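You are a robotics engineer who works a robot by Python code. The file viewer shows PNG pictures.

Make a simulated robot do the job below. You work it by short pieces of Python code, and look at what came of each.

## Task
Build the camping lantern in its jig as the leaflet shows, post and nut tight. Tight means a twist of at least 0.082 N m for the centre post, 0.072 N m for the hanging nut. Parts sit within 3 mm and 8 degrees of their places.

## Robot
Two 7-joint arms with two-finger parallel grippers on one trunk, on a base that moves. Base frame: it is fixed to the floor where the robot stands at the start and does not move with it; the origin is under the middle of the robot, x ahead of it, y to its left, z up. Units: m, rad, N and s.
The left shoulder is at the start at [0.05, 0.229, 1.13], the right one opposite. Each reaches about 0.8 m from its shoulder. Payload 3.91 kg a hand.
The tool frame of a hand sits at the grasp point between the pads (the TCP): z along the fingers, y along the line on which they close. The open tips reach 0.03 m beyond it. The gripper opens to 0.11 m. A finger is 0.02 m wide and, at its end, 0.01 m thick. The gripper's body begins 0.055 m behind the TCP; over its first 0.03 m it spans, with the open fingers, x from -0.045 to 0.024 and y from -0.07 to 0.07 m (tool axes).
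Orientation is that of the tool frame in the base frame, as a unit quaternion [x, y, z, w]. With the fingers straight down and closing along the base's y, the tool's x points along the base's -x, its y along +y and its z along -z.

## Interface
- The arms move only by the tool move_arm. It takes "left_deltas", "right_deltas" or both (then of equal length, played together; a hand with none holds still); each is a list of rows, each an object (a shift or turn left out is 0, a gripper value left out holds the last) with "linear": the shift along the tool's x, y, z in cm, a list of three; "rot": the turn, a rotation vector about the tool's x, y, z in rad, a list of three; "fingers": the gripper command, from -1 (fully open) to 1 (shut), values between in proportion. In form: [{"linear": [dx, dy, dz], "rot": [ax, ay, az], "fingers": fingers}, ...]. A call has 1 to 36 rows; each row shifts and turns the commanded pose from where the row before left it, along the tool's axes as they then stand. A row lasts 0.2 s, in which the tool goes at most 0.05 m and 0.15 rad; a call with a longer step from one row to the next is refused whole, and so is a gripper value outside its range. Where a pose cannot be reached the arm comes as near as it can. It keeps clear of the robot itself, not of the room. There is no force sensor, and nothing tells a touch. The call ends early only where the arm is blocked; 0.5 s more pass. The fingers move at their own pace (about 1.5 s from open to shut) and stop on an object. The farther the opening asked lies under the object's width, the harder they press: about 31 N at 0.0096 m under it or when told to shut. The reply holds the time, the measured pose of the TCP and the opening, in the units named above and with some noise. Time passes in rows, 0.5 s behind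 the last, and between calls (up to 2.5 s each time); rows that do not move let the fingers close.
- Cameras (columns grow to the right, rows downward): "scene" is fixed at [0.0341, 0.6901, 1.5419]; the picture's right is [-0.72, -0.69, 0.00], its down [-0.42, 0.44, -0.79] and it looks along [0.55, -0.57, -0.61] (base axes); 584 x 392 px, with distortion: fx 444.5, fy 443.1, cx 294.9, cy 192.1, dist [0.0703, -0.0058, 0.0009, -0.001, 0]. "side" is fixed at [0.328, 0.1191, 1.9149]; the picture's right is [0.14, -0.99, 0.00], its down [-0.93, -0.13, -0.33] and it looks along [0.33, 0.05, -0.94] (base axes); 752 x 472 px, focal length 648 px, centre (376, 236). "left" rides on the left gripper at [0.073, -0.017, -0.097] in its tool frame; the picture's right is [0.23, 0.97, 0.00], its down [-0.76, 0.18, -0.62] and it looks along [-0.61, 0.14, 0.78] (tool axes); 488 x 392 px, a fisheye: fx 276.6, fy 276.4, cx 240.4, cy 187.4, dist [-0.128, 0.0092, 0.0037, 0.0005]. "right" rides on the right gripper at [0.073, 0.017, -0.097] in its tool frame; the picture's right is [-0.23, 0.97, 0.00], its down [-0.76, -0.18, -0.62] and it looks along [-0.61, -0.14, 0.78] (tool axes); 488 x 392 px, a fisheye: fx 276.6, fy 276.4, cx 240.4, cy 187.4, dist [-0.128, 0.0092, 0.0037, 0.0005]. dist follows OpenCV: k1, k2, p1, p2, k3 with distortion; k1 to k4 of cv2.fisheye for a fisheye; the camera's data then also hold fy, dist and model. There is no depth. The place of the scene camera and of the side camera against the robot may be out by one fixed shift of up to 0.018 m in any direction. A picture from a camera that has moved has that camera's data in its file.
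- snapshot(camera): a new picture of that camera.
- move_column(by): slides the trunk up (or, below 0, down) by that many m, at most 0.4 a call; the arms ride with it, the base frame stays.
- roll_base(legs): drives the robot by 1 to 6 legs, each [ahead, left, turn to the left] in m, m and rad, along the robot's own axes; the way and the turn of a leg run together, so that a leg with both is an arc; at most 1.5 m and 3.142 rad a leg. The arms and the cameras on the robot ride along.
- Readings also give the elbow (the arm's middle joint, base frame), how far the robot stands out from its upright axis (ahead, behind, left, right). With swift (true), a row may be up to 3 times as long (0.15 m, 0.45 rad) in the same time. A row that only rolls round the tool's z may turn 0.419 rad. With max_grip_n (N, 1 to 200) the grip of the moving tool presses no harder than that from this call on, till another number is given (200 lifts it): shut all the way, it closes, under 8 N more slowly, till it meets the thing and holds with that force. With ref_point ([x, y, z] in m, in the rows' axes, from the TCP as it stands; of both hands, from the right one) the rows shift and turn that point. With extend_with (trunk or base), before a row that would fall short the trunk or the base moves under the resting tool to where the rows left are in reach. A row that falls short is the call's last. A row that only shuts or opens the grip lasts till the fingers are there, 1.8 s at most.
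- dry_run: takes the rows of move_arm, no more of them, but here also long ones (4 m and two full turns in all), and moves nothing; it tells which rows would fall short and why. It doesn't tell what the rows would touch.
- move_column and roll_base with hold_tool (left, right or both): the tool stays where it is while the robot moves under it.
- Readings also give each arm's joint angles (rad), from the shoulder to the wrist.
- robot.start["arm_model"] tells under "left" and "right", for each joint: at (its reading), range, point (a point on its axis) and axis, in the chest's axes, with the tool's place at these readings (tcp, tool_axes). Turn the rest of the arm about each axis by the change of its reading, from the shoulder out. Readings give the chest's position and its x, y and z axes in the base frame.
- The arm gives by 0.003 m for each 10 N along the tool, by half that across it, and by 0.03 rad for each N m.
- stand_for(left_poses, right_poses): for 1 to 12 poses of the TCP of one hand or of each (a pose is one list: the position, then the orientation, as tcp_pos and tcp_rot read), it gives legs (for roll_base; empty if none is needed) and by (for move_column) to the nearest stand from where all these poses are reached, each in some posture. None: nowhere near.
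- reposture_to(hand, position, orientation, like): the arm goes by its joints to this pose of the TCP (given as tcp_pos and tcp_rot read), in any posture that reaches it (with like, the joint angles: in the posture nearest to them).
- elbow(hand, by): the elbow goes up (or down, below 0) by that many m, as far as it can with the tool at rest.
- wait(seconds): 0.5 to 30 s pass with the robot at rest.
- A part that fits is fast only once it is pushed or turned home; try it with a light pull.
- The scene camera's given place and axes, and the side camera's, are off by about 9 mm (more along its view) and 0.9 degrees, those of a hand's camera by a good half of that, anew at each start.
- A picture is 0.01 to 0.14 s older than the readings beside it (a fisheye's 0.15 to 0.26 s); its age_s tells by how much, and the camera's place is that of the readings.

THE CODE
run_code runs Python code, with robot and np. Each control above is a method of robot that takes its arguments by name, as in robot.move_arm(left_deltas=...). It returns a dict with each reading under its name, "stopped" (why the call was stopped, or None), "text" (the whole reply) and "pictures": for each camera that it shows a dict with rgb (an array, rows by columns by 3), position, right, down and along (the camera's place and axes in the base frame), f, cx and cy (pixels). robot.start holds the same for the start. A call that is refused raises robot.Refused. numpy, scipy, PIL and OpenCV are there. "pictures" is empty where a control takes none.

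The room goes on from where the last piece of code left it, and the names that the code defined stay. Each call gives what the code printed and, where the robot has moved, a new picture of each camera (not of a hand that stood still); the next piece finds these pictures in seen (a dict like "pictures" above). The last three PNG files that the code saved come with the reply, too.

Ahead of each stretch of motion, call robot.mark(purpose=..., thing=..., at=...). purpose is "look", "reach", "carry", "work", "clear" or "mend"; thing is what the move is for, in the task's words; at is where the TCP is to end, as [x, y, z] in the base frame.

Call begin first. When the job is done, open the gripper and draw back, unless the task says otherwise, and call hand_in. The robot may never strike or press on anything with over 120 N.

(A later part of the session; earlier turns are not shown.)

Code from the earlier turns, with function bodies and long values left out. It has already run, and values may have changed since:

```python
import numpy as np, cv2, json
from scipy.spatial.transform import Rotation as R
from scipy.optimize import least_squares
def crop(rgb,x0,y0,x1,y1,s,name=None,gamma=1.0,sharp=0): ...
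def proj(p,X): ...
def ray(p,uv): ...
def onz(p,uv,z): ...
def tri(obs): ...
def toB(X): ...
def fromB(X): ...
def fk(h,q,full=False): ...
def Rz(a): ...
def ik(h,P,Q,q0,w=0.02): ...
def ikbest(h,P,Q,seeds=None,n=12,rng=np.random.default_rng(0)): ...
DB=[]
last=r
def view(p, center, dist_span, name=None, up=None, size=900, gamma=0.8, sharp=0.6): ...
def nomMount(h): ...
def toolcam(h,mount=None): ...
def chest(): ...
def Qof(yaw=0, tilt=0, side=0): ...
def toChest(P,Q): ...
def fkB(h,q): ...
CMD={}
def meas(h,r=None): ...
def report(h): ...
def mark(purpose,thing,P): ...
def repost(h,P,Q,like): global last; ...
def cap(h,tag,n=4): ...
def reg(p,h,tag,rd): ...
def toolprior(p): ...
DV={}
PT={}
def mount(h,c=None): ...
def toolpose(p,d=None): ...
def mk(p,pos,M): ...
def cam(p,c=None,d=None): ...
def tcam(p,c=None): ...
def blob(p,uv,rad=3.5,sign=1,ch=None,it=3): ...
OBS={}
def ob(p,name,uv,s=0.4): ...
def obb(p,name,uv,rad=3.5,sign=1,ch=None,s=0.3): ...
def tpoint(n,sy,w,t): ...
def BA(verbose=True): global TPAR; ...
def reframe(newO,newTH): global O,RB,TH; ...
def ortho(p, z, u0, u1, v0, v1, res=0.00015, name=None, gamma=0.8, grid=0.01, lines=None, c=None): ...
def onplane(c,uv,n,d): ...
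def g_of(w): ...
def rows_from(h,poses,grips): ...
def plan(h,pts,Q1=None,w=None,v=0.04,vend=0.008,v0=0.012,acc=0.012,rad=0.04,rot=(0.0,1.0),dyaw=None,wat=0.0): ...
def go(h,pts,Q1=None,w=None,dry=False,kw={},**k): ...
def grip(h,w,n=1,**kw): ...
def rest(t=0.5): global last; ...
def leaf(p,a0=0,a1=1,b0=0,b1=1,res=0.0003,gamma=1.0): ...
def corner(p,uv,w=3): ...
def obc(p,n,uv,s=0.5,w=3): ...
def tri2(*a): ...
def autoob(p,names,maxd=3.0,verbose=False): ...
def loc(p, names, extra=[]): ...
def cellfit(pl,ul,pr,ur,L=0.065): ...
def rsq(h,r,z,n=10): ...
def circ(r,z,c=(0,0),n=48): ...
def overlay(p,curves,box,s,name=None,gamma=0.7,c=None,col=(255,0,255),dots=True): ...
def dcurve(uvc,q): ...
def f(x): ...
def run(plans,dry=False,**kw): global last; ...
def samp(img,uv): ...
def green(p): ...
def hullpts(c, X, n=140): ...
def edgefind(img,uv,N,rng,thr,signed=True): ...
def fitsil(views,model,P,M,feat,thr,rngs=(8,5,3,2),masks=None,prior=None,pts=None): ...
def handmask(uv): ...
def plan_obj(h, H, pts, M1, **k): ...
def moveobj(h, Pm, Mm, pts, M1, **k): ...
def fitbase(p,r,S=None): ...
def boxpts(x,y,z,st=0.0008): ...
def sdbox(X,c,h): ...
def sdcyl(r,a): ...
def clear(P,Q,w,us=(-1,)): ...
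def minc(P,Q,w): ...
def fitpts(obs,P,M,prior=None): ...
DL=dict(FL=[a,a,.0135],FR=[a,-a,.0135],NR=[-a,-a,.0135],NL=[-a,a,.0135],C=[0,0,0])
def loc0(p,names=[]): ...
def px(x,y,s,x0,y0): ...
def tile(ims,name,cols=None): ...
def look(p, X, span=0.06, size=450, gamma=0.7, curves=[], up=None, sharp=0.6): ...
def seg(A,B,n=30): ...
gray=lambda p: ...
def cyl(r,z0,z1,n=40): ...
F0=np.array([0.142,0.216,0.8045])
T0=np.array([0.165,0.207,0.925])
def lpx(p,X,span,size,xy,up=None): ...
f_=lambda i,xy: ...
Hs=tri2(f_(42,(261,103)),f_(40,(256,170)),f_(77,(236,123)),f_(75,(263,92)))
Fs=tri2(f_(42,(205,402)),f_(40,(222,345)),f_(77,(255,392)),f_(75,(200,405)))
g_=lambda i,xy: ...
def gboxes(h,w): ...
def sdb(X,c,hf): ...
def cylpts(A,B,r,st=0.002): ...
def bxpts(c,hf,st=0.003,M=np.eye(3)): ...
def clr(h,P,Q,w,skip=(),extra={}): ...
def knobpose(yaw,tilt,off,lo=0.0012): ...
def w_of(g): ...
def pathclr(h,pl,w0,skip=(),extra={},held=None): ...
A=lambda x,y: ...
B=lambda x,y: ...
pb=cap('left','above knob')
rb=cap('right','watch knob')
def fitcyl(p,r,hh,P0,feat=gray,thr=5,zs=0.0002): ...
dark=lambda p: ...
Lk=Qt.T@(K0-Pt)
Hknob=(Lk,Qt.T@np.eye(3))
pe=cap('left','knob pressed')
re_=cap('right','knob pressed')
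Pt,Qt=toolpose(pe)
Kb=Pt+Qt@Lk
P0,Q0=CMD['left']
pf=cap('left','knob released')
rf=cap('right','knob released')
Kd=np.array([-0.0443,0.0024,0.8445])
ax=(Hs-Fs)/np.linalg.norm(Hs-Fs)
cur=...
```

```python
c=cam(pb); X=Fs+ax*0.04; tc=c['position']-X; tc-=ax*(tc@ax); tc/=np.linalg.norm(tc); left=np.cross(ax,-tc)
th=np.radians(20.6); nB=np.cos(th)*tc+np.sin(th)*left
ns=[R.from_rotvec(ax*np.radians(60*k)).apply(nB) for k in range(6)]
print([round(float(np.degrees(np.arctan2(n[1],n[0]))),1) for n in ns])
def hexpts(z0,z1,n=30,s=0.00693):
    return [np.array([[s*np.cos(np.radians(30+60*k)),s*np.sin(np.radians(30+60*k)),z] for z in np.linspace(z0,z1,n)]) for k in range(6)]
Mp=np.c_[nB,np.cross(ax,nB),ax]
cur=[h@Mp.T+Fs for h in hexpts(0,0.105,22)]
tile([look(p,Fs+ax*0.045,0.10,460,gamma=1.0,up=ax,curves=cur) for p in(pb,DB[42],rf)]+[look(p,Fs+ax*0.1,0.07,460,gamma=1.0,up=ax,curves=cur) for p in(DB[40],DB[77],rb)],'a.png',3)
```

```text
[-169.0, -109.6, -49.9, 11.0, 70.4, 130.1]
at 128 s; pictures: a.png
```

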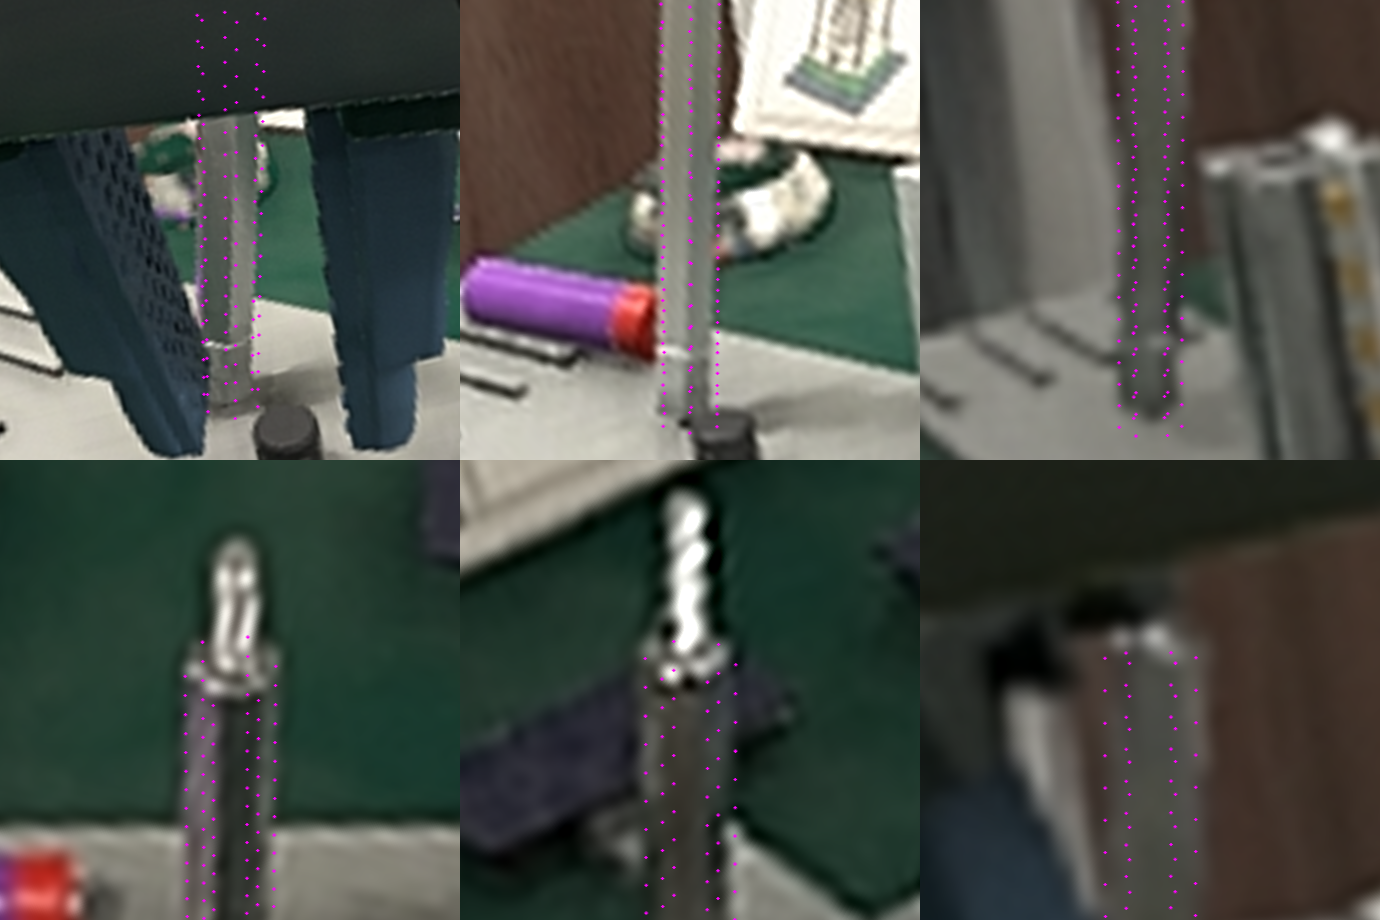

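```python
yv=ns[5]; Qp=np.c_[np.cross(yv,-ax),yv,-ax]
G=Hs-0.008*ax+np.array([0.0002,0.0004,0])
mark('reach','centre post',G)
fw=-Qp[:,0]
pl=plan('left',[[-0.045,0.01,0.935],G-0.06*fw+0.035*ax,G-0.02*fw+0.008*ax,G],Qp,w=0.04,v=0.04,vend=0.006,rad=0.03)
print(len(pl[0]),pathclr('left',pl,0.04)); print(np.round(np.array([p for p,q in pl[0]]),3))
run({'left':pl},dry=True)
run({'left':pl}); rest(0.5)
pg=cap('left','at post'); rg=cap('right','at post')
loc(pg,['matFL','matNL','led1','led2'])
crop(pg['rgb'],0,0,488,392,2,'a.png',0.8,0.5)
tile([look(p,Fs+ax*0.07,0.12,700,gamma=1.0,up=ax,curves=cur) for p in(pg,rg)],'b.png')
```

```text
11 [(13.3, 'post', 'tip', [0.157, 0.209, 0.904]), (21.0, 'sink', 'tip', [0.139, 0.189, 0.92]), (43.1, 'led1', 'tip', [0.095, 0.144, 0.942]), (68.5, 'led2', 'tip', [0.068, 0.119, 0.941])]
[[-0.049  0.003  0.914]
 [-0.037  0.018  0.932]
 [-0.012  0.042  0.937]
 [ 0.015  0.068  0.938]
 [ 0.042  0.093  0.939]
 [ 0.068  0.119  0.941]
 [ 0.095  0.144  0.942]
 [ 0.121  0.17   0.937]
 [ 0.139  0.189  0.92 ]
 [ 0.151  0.202  0.909]
 [ 0.157  0.209  0.904]]
11 rows every row is in reach
left t 130.3 cmd [0.1574 0.2086 0.9038] meas-cmd mm [-2.5 -0.6  0.2] rot mrad [ 2.  0. -1.] w 0.0398 q [1.606, 0.644, -1.763, 1.438, 1.684, -1.583, 1.48] stopped None
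matFL [-0.8  1. ]; matNL [-0.3  1.3]; 
tool [155.5 207.9 903.5] fit-cmd [-2.  -0.7 -0.4] rot [ 4.1 -2.7  0.4] rms 0.32
at 131 s; pictures: scene, left, side, a.png, b.png
```

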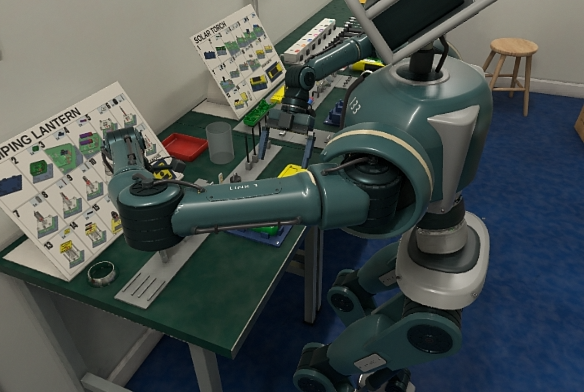

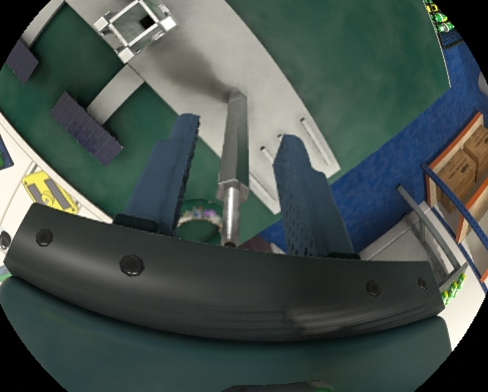

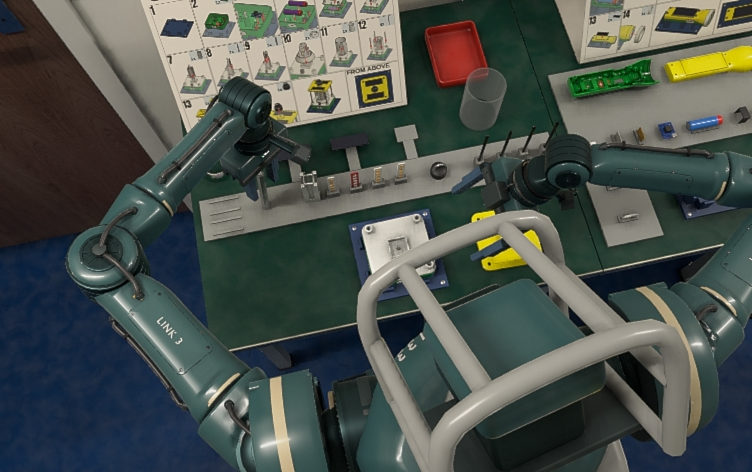

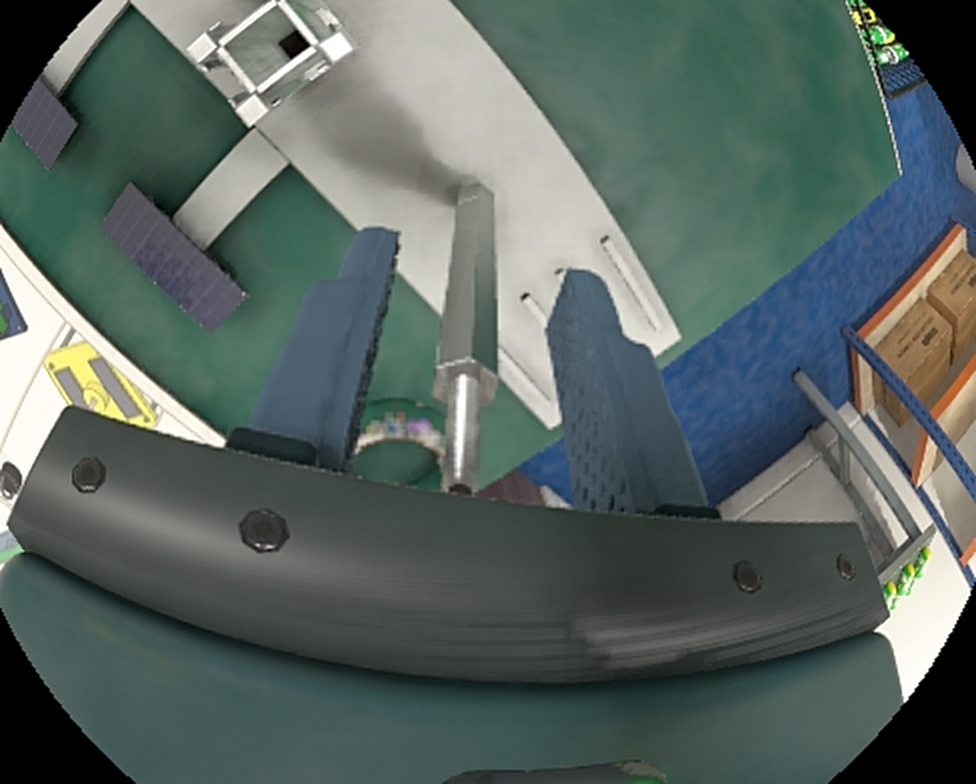

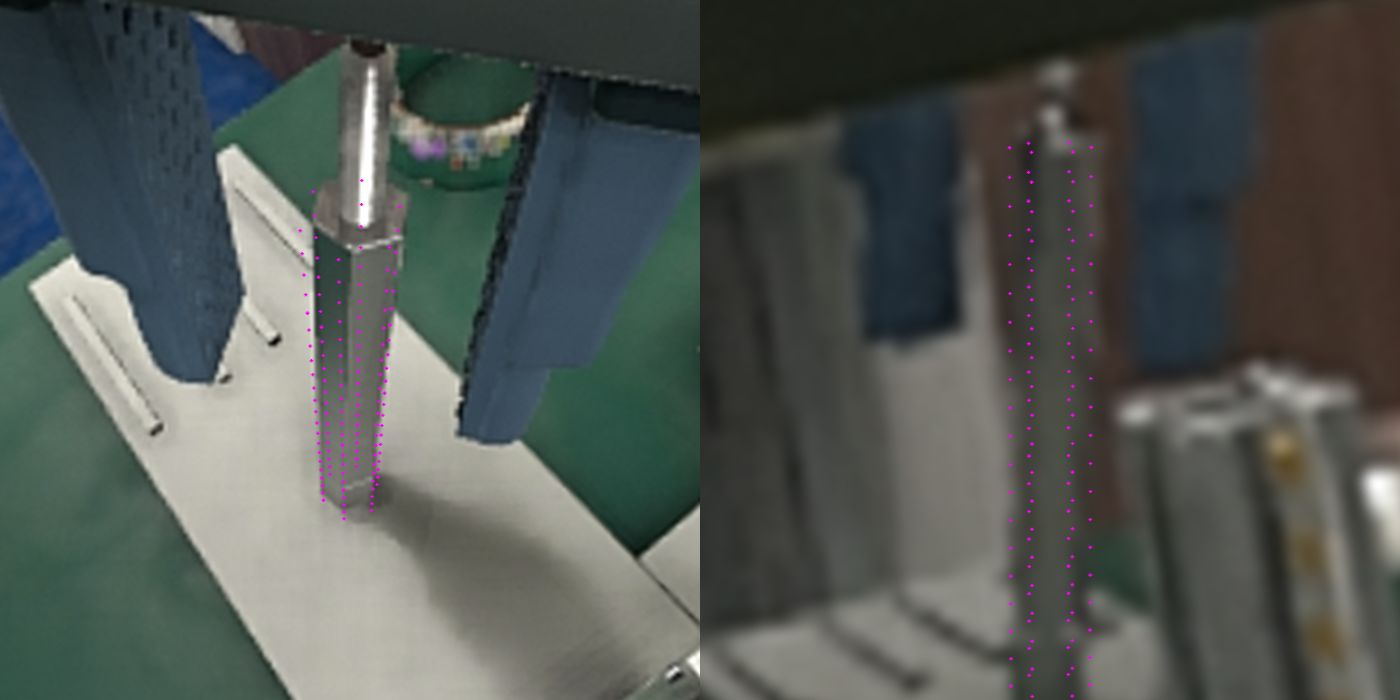

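```python
Xc=Fs+ax*0.07; g=lambda xy:lpx(pg,Xc,0.12,700,xy,ax)
Pt,Qt=toolpose(pg)
# post frame: origin at the shoulder, z along the axis, x = tool x (toward the camera), vertices at 0,60,.. deg
M0=np.c_[Qp[:,0],np.cross(ax,Qp[:,0]),ax]
pk={0:(352,249),60:(402,236),120:(409,197),-60:(314,224),-120:(322,190)}
Xc2=(F0+T0)/2
far=[(DB[42],lpx(DB[42],Xc2,0.16,480,(261,103)),0),(DB[40],lpx(DB[40],Xc2,0.16,480,(256,170)),0),(DB[77],lpx(DB[77],Xc2,0.16,480,(236,123)),0),(rg,lpx(rg,Xc,0.12,700,(359,138),ax),0),(DB[40],lpx(DB[40],Xc2,0.16,480,(267,113)),1),(DB[77],lpx(DB[77],Xc2,0.16,480,(230,47)),1),(rg,lpx(rg,Xc,0.12,700,(349,600),ax),2),(pb,lpx(pb,Fs+ax*0.035,0.07,460,(224,200),ax),2),(pb,lpx(pb,Fs+ax*0.035,0.07,460,(228,380),ax),2),(DB[42],lpx(DB[42],Fs+ax*0.035,0.07,460,(221,380),ax),2)]
def fpost(x):
    P=Hs+x[:3]; M=R.from_rotvec(x[3:6]).as_matrix()@M0; s,Ls,Lh=x[6:9]; r=[]
    for a,xy in pk.items(): r+=list((proj(cam(pg),(P+M@[s*np.cos(np.radians(a)),s*np.sin(np.radians(a)),0])[None])[0]-g(xy))/0.5)
    r+=list((proj(cam(pg),(P+M@[0,0,Ls])[None])[0]-g((367,46)))/0.5)
    r+=list((proj(cam(pg),(P+M@[s,0,-Lh])[None])[0]-g((343,514)))/0.5)
    for p,uv,k in far:
        if k<2: r+=list((proj(cam(p),(P+M@[0,0,Ls*k])[None])[0]-uv)/0.7)
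        else:
            c=cam(p); d=onz(c,uv,0.8)[0]-c['position']; n=np.cross(d,M[:,2]); n/=np.linalg.norm(n); r+=[n@(P-c['position'])/0.0007]
    return np.array(r+[(Lh-0.1035)/0.002])
s=least_squares(fpost,np.r_[np.zeros(6),0.0069,0.026,0.1035],x_scale=[1e-3]*3+[1e-2]*3+[1e-3]*3)
Pp_=Hs+s.x[:3]; Mp=R.from_rotvec(s.x[3:6]).as_matrix()@M0; print(Pp_*1e3,Mp[:,2],s.x[6:]*1e3,np.round(s.fun,1))
print('in tool: shoulder',Qt.T@(Pp_-Pt)*1e3,'axis',Qt.T@Mp[:,2],'x',Qt.T@Mp[:,0],'foot',(Pp_-Mp[:,2]*s.x[8])*1e3)
```

```text
[160.0734 207.6754 910.1678] [ 0.1905 -0.0825  0.9782] [  6.6968  26.3154 103.3942] [-0.9 -1.   0.8 -0.1  1.7 -0.4  0.4 -0.5  0.1  2.1 -1.  -0.   0.  -0.  -0.3  0.6 -0.7 -1.6 -0.5 -0.6  0.  -0.9  0.   0.4 -0.3  0.1  0.1  1.1 -0.5
  1.2 -0.1]
in tool: shoulder [-2.7943 -1.9793 -7.3894] axis [-0.0163 -0.017  -0.9997] x [ 0.9969 -0.0772 -0.0149] foot [140.3784 216.202  809.0255]
at 131 s; pictures: none, as the robot has not moved
```

```python
axp=Mp[:,2]; Qd=np.c_[Mp[:,0],np.cross(-axp,Mp[:,0]),-axp]; Pd_=Pp_-0.008*axp
P0,Q0=CMD['left']; P1=P0+(Pd_-Pt); Q1=Qd@Qt.T@Q0
go('left',[P1],Q1,w=0.022,v=0.002,v0=0.002,vend=0.002)
grip('left',0,1); rest(0.5)
ph=cap('left','post gripped'); rh=cap('right','post gripped'); loc(ph,['matFL','matNL'])
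Pt,Qt=toolpose(ph); print('in tool: shoulder',Qt.T@(Pp_-Pt)*1e3,'axis',Qt.T@Mp[:,2],'x',Qt.T@Mp[:,0])
def hexv(z0,z1,n=22,s=0.0067): return [np.array([[s*np.cos(np.radians(60*k)),s*np.sin(np.radians(60*k)),z] for z in np.linspace(z0,z1,n)]) for k in range(6)]
cur=[h@Mp.T+Pp_ for h in hexv(-0.1034,0)]
tile([look(p,Fs+ax*0.07,0.12,700,gamma=1.0,up=ax,curves=cur) for p in(ph,rh)],'b.png')
```

```text
left t 131.6 cmd [0.1605 0.209  0.9027] meas-cmd mm [-1.1 -0.1 -0.4] rot mrad [ 7. -0. -3.] w 0.0221 q [1.602, 0.623, -1.763, 1.396, 1.696, -1.6, 1.534] stopped None
left t 132.4 cmd [0.1605 0.209  0.9027] meas-cmd mm [-1.3  0.  -0.3] rot mrad [ 3.  0. -1.] w 0.0113 q [1.6, 0.623, -1.763, 1.395, 1.698, -1.604, 1.534] stopped None
matFL [ 0. -0.]; matNL [-0.5  1.3]; 
tool [159.3 208.8 902.5] fit-cmd [-1.2 -0.2 -0.2] rot [3.9 0.6 1.1] rms 0.52
in tool: shoulder [ 0.8627  0.1347 -7.7219] axis [ 0.0025  0.0017 -1.    ] x [1.     0.0005 0.0025]
at 133 s; pictures: scene, left, side, b.png
```

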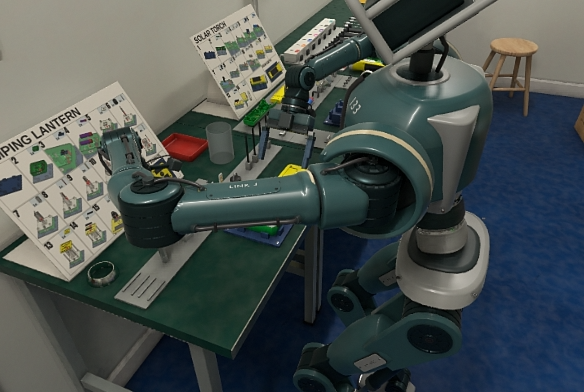

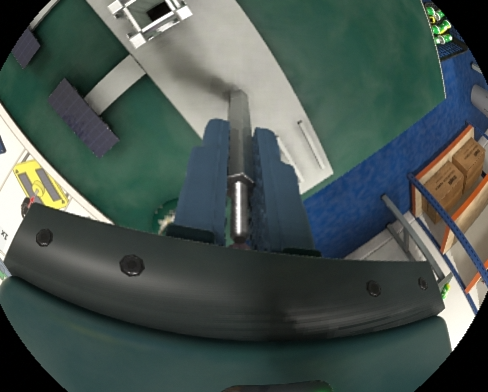

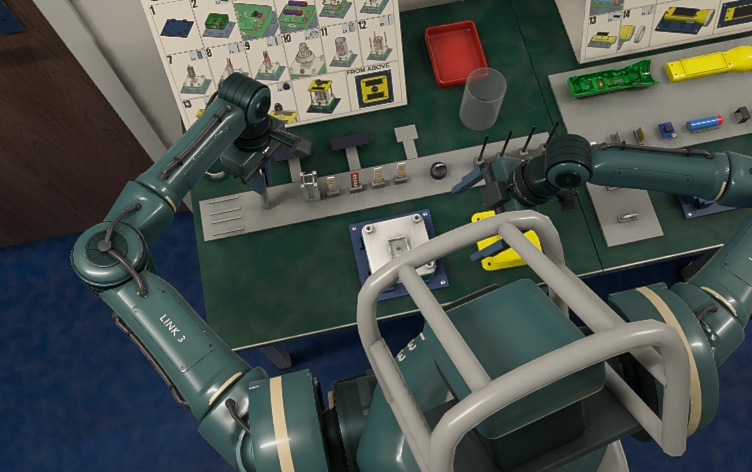

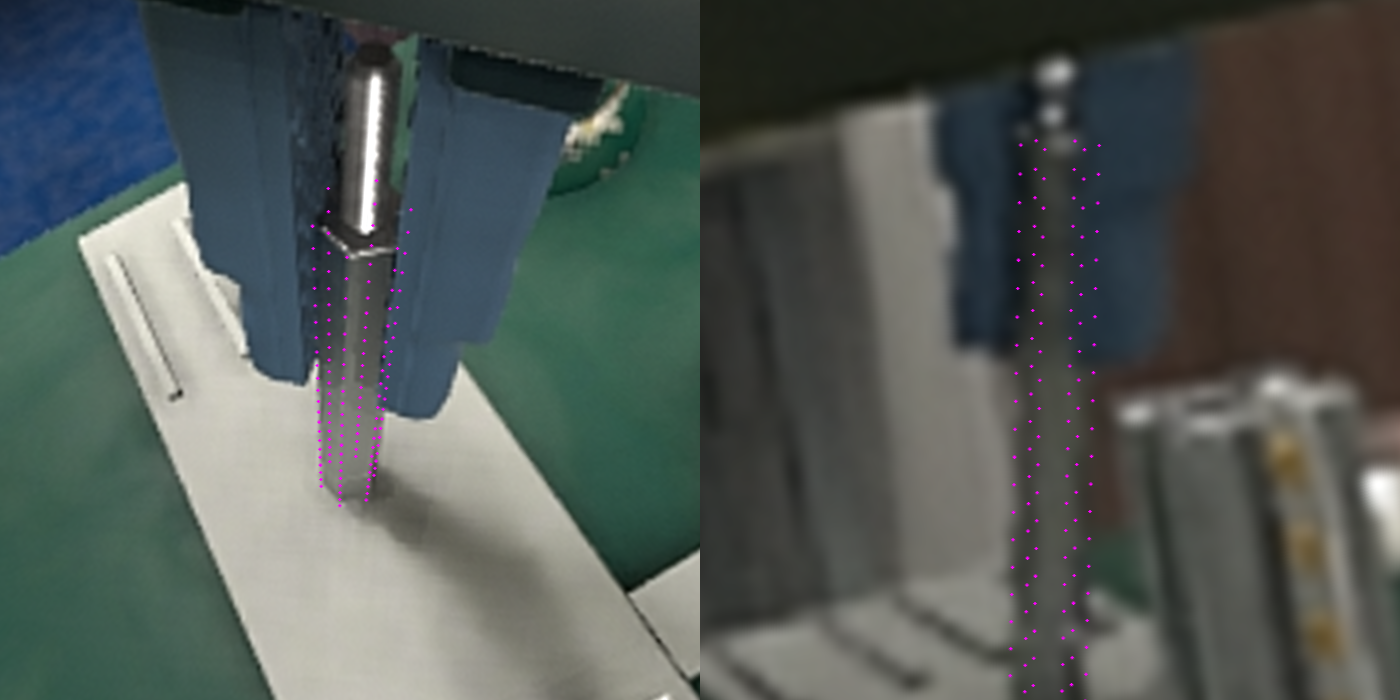

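```python
P0,Q0=CMD['left']
Hpost=(np.array([0.0009,0.0,0.0957]),np.eye(3))     # foot in the tool frame
piv=np.array([0.0009,0,0.0915])
Qu=Qof(44.5); print(np.degrees(R.from_matrix(Qu@Q0.T).as_rotvec()))
pv=P0+Q0@piv
mark('carry','centre post',[0.0013,0.0015,0.94])
poses=[]
rv=R.from_matrix(Qu@Q0.T).as_rotvec()
for f_,dz in[(0.15,0),(0.4,0.0003),(0.65,0.0008),(0.87,0.002),(1,0.005),(1,0.012),(1,0.022),(1,0.028)]:
    Q=R.from_rotvec(rv*f_).as_matrix()@Q0; poses.append((pv+[0,0,dz]-Q@piv,Q))
run({'left':(poses,[1]*len(poses))}); rest(0.5)
pi_=cap('left','post lifted'); ri=cap('right','post lifted'); loc(pi_,['matFL','matNL','led1'])
Pt,Qt=toolpose(pi_)
def postcur(Pt,Qt): return [(h*[1,1,-1]+[0.0009,0,-0.0077])@Qt.T+Pt for h in hexv(-0.1034,0)]
tile([look(p,Pt-[0,0,0.05],0.15,700,gamma=1.0,curves=postcur(Pt,Qt)) for p in(pi_,ri)],'b.png')
```

```text
[ -4.5658 -11.1072  -0.4685]
left t 134.9 cmd [0.1429 0.2162 0.9328] meas-cmd mm [-0.8  0.2  0.1] rot mrad [ 2. -2.  1.] w 0.0112 q [1.698, 0.81, -1.754, 1.682, 1.646, -1.471, 1.63] stopped None
matFL [-0. -0.]; matNL [-0. -0.]; 
tool [142.6 216.5 932.7] fit-cmd [-0.3  0.3 -0.1] rot [ 2.6 -1.5  4.5] rms 0.0
at 135 s; pictures: scene, left, side, b.png
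```

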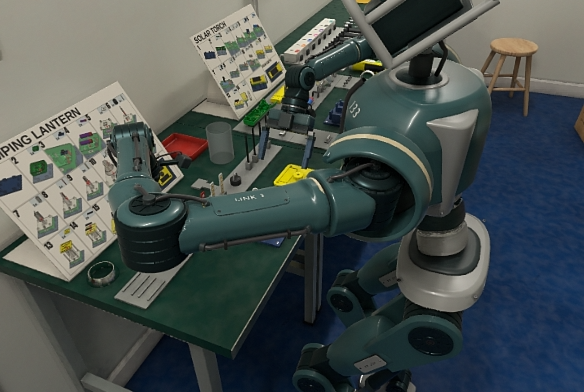

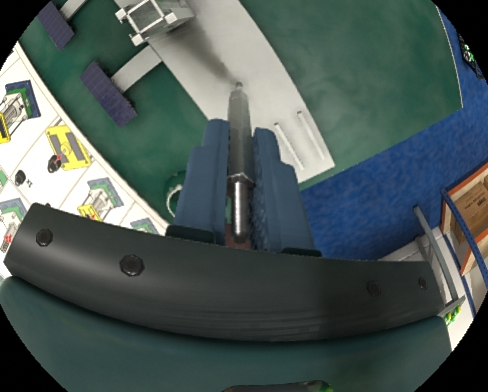

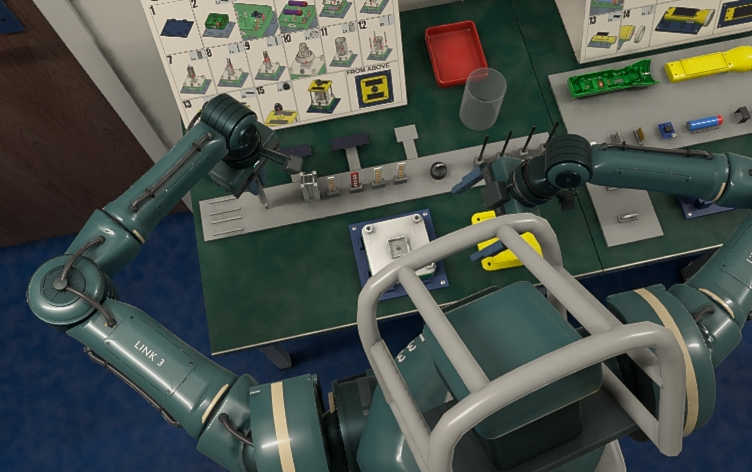

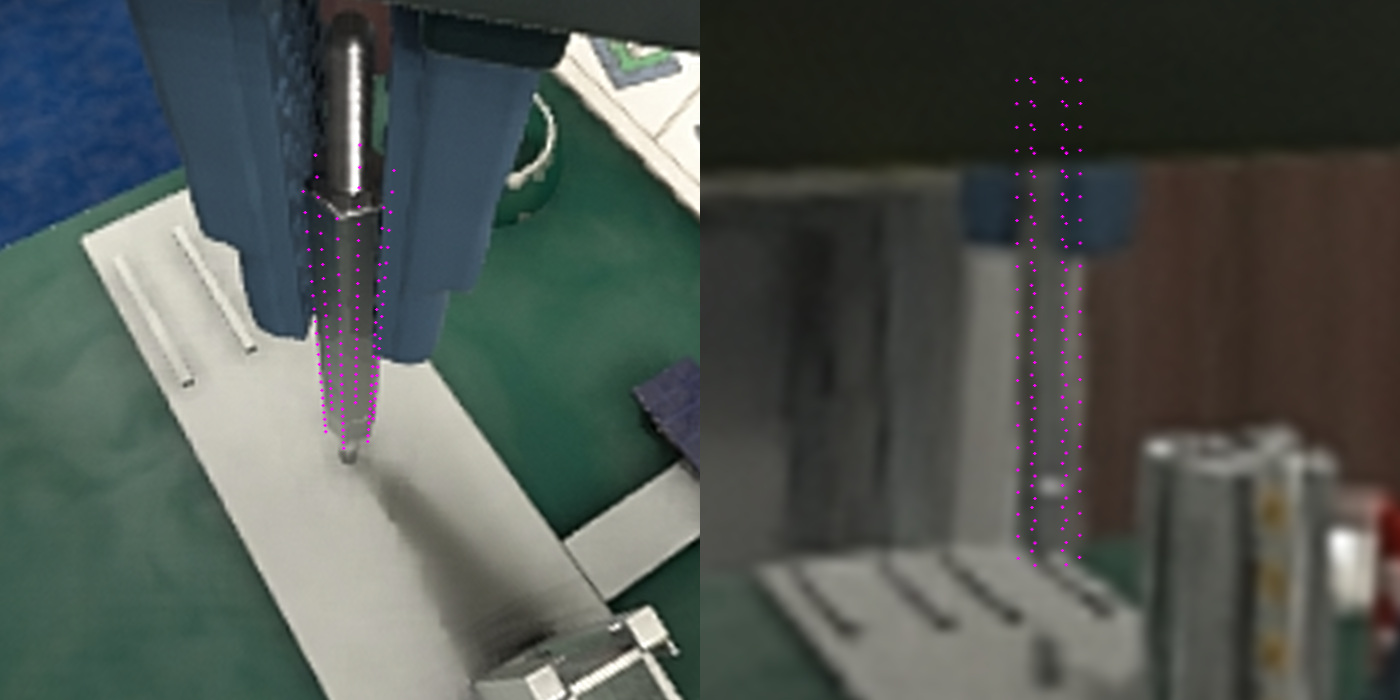

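```python
P0,Q0=CMD['left']; Q1=Qof(60)
tgt=np.array([0.0012,0.0015,0.8605])-Q1@Hpost[0]-np.array([-0.0003,0.0003,0.001])
pl=plan('left',[P0+[-0.01,-0.003,0.035],[0.06,0.12,0.985],tgt+[0,0.005,0.025],tgt],Q1,v=0.04,v0=0.015,vend=0.004,rad=0.025)
print(np.round(np.array([p+q@Hpost[0] for p,q in pl[0]]),3))
run({'left':pl},dry=True)
run({'left':pl}); rest(0.5)
pj=cap('left','post over stud'); rj=cap('right','post over stud'); loc(pj,['jigNL','jigNR','jigFR','jigFL']); loc(rj,['jigNR','jigFR'])
Pt,Qt=toolpose(pj); print((Pt+Qt@Hpost[0])*1e3)
st=np.array([0.0012,0.0015,0.8564])
cur=postcur(Pt,Qt)+[circ(0.003,0.844,st[:2],12),circ(0.003,0.853,st[:2],12),st]
tile([look(p,st+[0,0,0.008],0.06,700,gamma=1.0,curves=cur) for p in(pj,rj)],'b.png')
```

```text
[[0.137 0.213 0.855]
 [0.121 0.198 0.874]
 [0.098 0.169 0.88 ]
 [0.075 0.14  0.886]
 [0.054 0.109 0.889]
 [0.037 0.075 0.887]
 [0.02  0.042 0.886]
 [0.007 0.015 0.882]
 [0.002 0.003 0.868]
 [0.001 0.001 0.86 ]]
10 rows every row is in reach
left t 137.9 cmd [0.0019 0.002  0.9552] meas-cmd mm [-2.2 -0.4 -0.1] rot mrad [ 4. -1.  3.] w 0.0112 q [1.766, 0.335, -1.707, 1.998, 1.709, -1.433, 2.683] stopped None
jigNL [-2.9 -0. ]; jigFR [-0.6  0.7]; jigFL [-3.5 -8.6]; 
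tool [ -0.2   2.2 955.1] fit-cmd [-2.2  0.2 -0.1] rot [3.3 0.4 4.6] rms 0.89
jigNR [-1.  -0.4]; jigFR [-0.  -0.2]; 
tool [  -0.8 -127.4  930.2] fit-cmd [-0.8  0.6  0.2] rot [-1.5 -1.1  4.3] rms 0.3
[ -0.7228   1.703  859.4164]
at 138 s; pictures: scene, left, side, b.png
```

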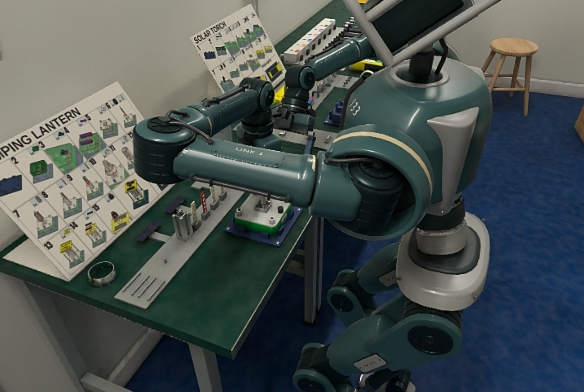

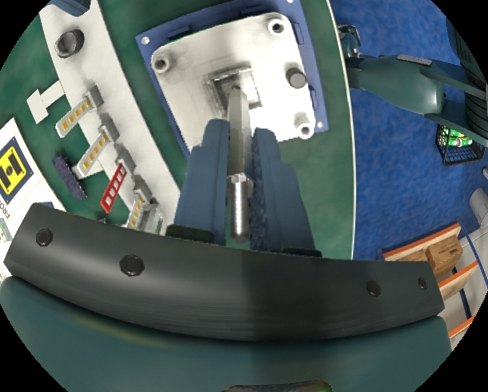

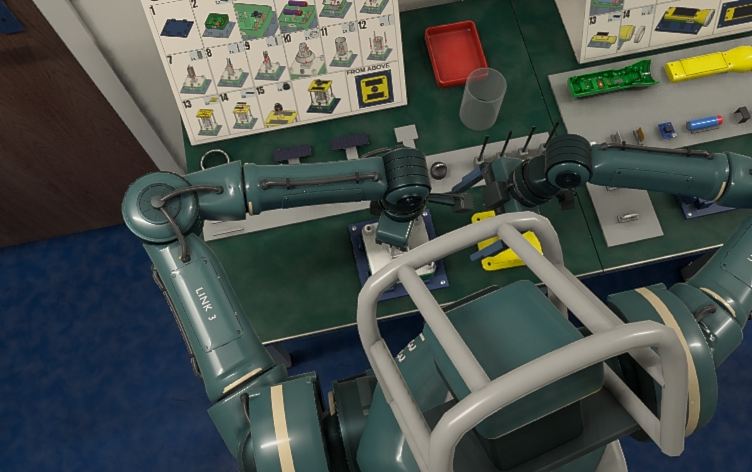

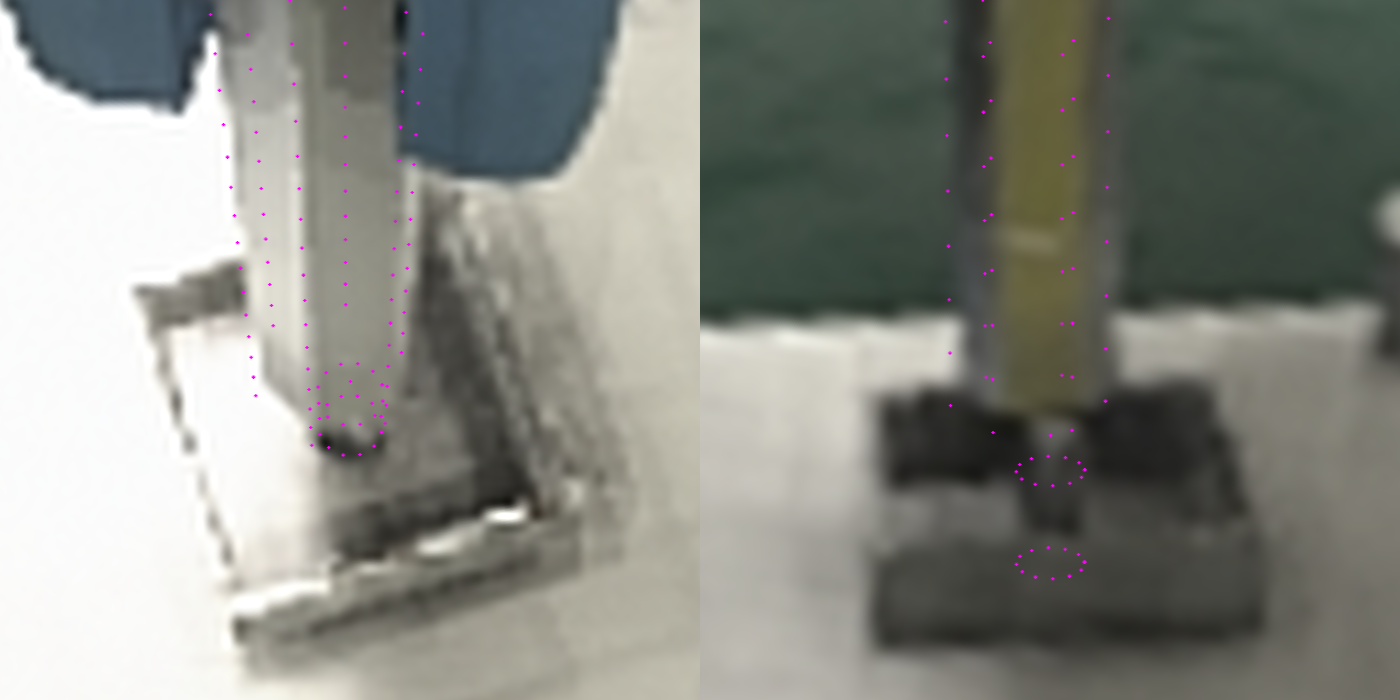

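```python
for k in list(OBS):
    if k[0]==pj['id']: del OBS[k]
DV[pj['id']]=np.zeros(6)
for n,uv in dict(jigNL=(319,124),jigFR=(146,40)).items(): obb(pj,n,uv,2.5)
loc(pj,[])
def sockets(p,names,rad=3.2):
    out=[]
    for n in names:
        uv=proj(cam(p),PT['s'+n][None])[0]; b=blob(p,uv,rad,-1); b=np.array(b[0] if isinstance(b,tuple) else b); out.append((p,DL[n],b,0.5)); print(n,np.round(b-uv,1),end='; ')
    return out
ob_=sockets(pj,['NR','NL','FR'],4)+sockets(rj,['NR','FR'],3)
Pd,Md=fitpts(ob_,np.array([0.0015,0.0018,0.8443]),np.eye(3),prior=np.r_[0.02,0.02,0.0003,0.003,0.003,0.05])
Pt,Qt=toolpose(pj); print((Pt+Qt@Hpost[0])*1e3)
cur=postcur(Pt,Qt)+[circ(0.0035,0.844,Pd[:2],12)]+[circ(0.0033,0,DL[n][:2],12)@Md.T+Pd+[0,0,0.0135] for n in('NR','NL','FR','FL')]
overlay(pj,cur,(130,0,340,160),5,'a.png',1.3)
```

```text
tool [  0.2   1.4 956.1] fit-cmd [-1.8 -0.6  0.9] rot [2.5 0.1 4.4] rms 0.58
NR [-3.3 -4.4]; NL [ 0.9 -4.7]; FR [-0.  -2.6]; NR [ 0.1 -1. ]; FR [-0.9  0.1]; P [  1.45   0.17 844.56] rot deg [-0.11  0.03  1.25] res [ 2.6 -0.3  0.5  0.6 -2.4  1.3 -1.1 -1.8 -0.1 -1.6]
[ -0.2555   0.8411 860.4024]
at 138 s; pictures: a.png
```

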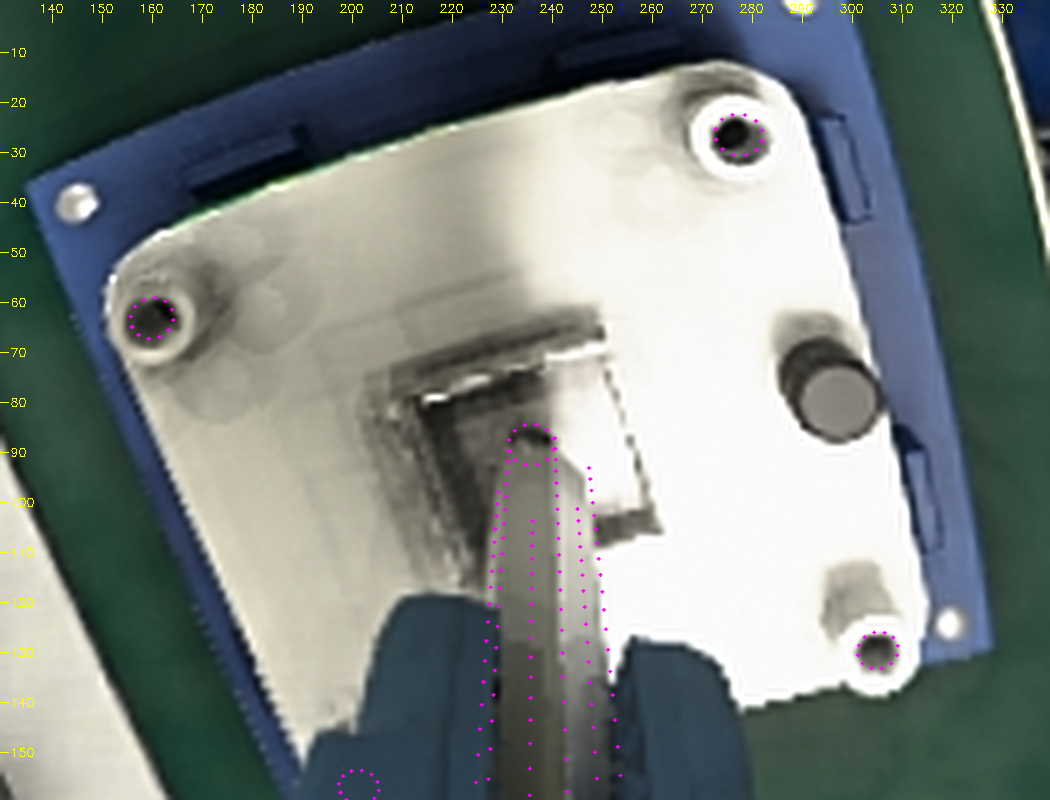

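```python
P0,Q0=CMD['left']
go('left',[P0+[0.0009,0.0004,-0.002],P0+[0.0009,0.0004,-0.0095]],Q0,v=0.003,v0=0.003,vend=0.002,rad=0.001)
rest(0.5)
def jigloc(p,names=('jigNL','jigNR','jigFR','jigFL'),maxd=2.5):
    for n in names:
        uv=proj(cam(p),PT[n][None])[0]
        if not(5<uv[0]<483 and 5<uv[1]<387): continue
        b=blob(p,uv,2.5,1); b=np.array(b[0] if isinstance(b,tuple) else b)
        im=gray(p); x,y=int(round(b[0])),int(round(b[1])); ring=np.median([im[min(391,max(0,y+int(round(6*np.sin(t))))),min(487,max(0,x+int(round(6*np.cos(t)))))] for t in np.linspace(0,6.28,12)])
        if np.linalg.norm(b-uv)<maxd+1.5 and im[y,x]>ring+30 and ring<150: ob(p,n,b,0.3); print(n,np.round(b-uv,1),end='; ')
    return loc(p,[])
pk_=cap('left','post on stud'); rk=cap('right','post on stud'); jigloc(pk_); jigloc(rk,('jigNR','jigFR'))
Pt,Qt=toolpose(pk_); print((Pt+Qt@Hpost[0])*1e3)
cur=postcur(Pt,Qt)+[circ(0.003,0.844,st[:2],12),circ(0.003,0.853,st[:2],12),st]
tile([look(p,st+[0,0,0.008],0.06,700,gamma=1.0,curves=cur) for p in(pk_,rk)],'b.png')
```

```text
left t 139.4 cmd [0.0029 0.0024 0.9457] meas-cmd mm [-1.   0.5  1.9] rot mrad [1. 4. 3.] w 0.0112 q [1.747, 0.337, -1.719, 1.993, 1.691, -1.421, 2.676] stopped None
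jigFR [0.9 1.6]; 
tool [  2.4   1.5 946.6] fit-cmd [-0.4 -0.8  0.9] rot [-2.8  2.8  4. ] rms 0.24
jigNR [-1.2 -0.4]; jigFR [ 0.5 -0.4]; 
tool [  -0.8 -127.7  930.7] fit-cmd [-0.8  0.3  0.7] rot [-1.6 -1.2  4.2] rms 0.45
[  1.7208   0.4828 850.8945]
at 140 s; pictures: scene, left, side, b.png
```

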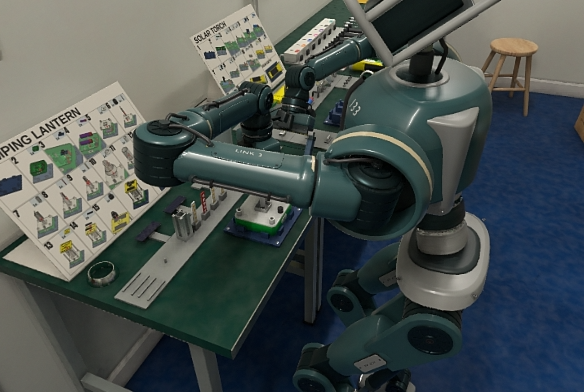

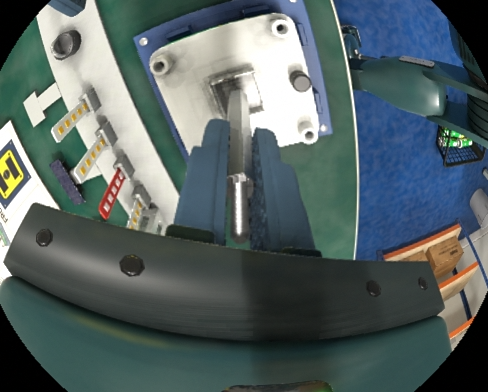

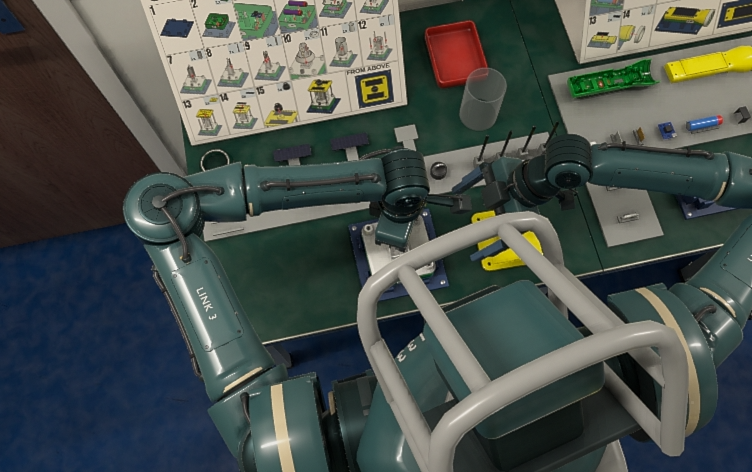

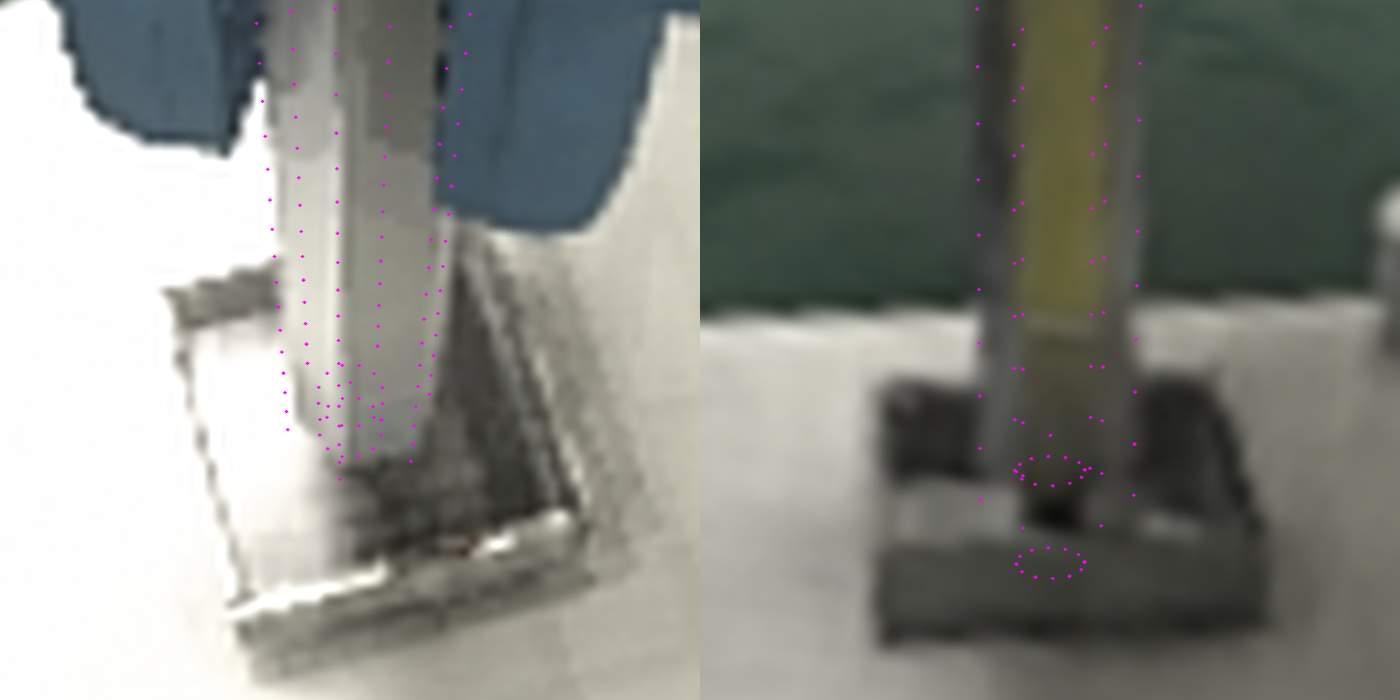

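```python
def spin(h,deg,dz=0.0,ecc=np.zeros(3),fing=None,step=0.40,**kw):
    # clockwise seen from above (deg>0) about the vertical tool axis; feed dz (m, down) in the slow first and last rows
    global last
    a=np.radians(deg); s=np.sign(a); A=abs(a); rows=[]
    e=min(0.14,A/2); mid=A-2*e; n=int(np.ceil(mid/step-1e-9)) if mid>1e-6 else 0
    angs=[e]+([mid/n]*n if n else [])+[e]
    P,Q=CMD[h]; C=P+Q@ecc; P=P.copy()
    for i,t in enumerate(angs):
        Q2=Q@R.from_rotvec([0,0,s*t]).as_matrix(); row={'rot':[0,0,float(s*t)]}
        if i in(0,len(angs)-1):
            C=C+[0,0,-dz/2]; P2=C-Q2@ecc; row['linear']=[float(x*100) for x in Q.T@(P2-P)]; P=P2
        if fing is not None: row['fingers']=float(fing)
        rows.append(row); Q=Q2
    last=robot.move_arm(**{h+'_deltas':rows},**kw)
    CMD[h]=(P,Q); report(h)
    if last['stopped']: print(last['text']); raise RuntimeError('stopped')
mark('work','centre post',CMD['left'][0]-[0,0,0.008])
ecc=np.array([0.0005,0,0])
spin('left',150,0.002,ecc,fing=1,max_grip_n=15); rest(0.5)
pl_=cap('left','post turned 150'); rl=cap('right','post turned 150'); jigloc(pl_); jigloc(rl,('jigNR','jigFR'))
tile([look(p,st+[0,0,0.008],0.06,460,gamma=0.8) for p in(rj,rk,rl)]+[crop(p['rgb'],180,60,295,175,4,None,0.8,0.5) for p in(pj,pk_,pl_)],'b.png',3)
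```

```text
left t 142.0 cmd [0.0026 0.0014 0.9437] meas-cmd mm [-1.  -1.6  0.7] rot mrad [ 3. -0. -1.] w 0.0114 q [1.67, 0.339, -1.653, 1.991, 1.635, -1.491, 0.065] stopped None
jigNR [0.7 1.6]; jigFR [-1.7 -0.7]; jigFL [-1.1 -1.8]; 
tool [  2.6   1.1 944.6] fit-cmd [-0.  -0.4  0.9] rot [ 1.  -4.1 -1.3] rms 1.08
jigNR [-1.1 -0.5]; jigFR [ 0.5 -0.4]; 
tool [  -0.7 -127.6  930.7] fit-cmd [-0.7  0.4  0.7] rot [-1.7 -1.1  4.1] rms 0.42
at 142 s; pictures: scene, left, side, b.png
```

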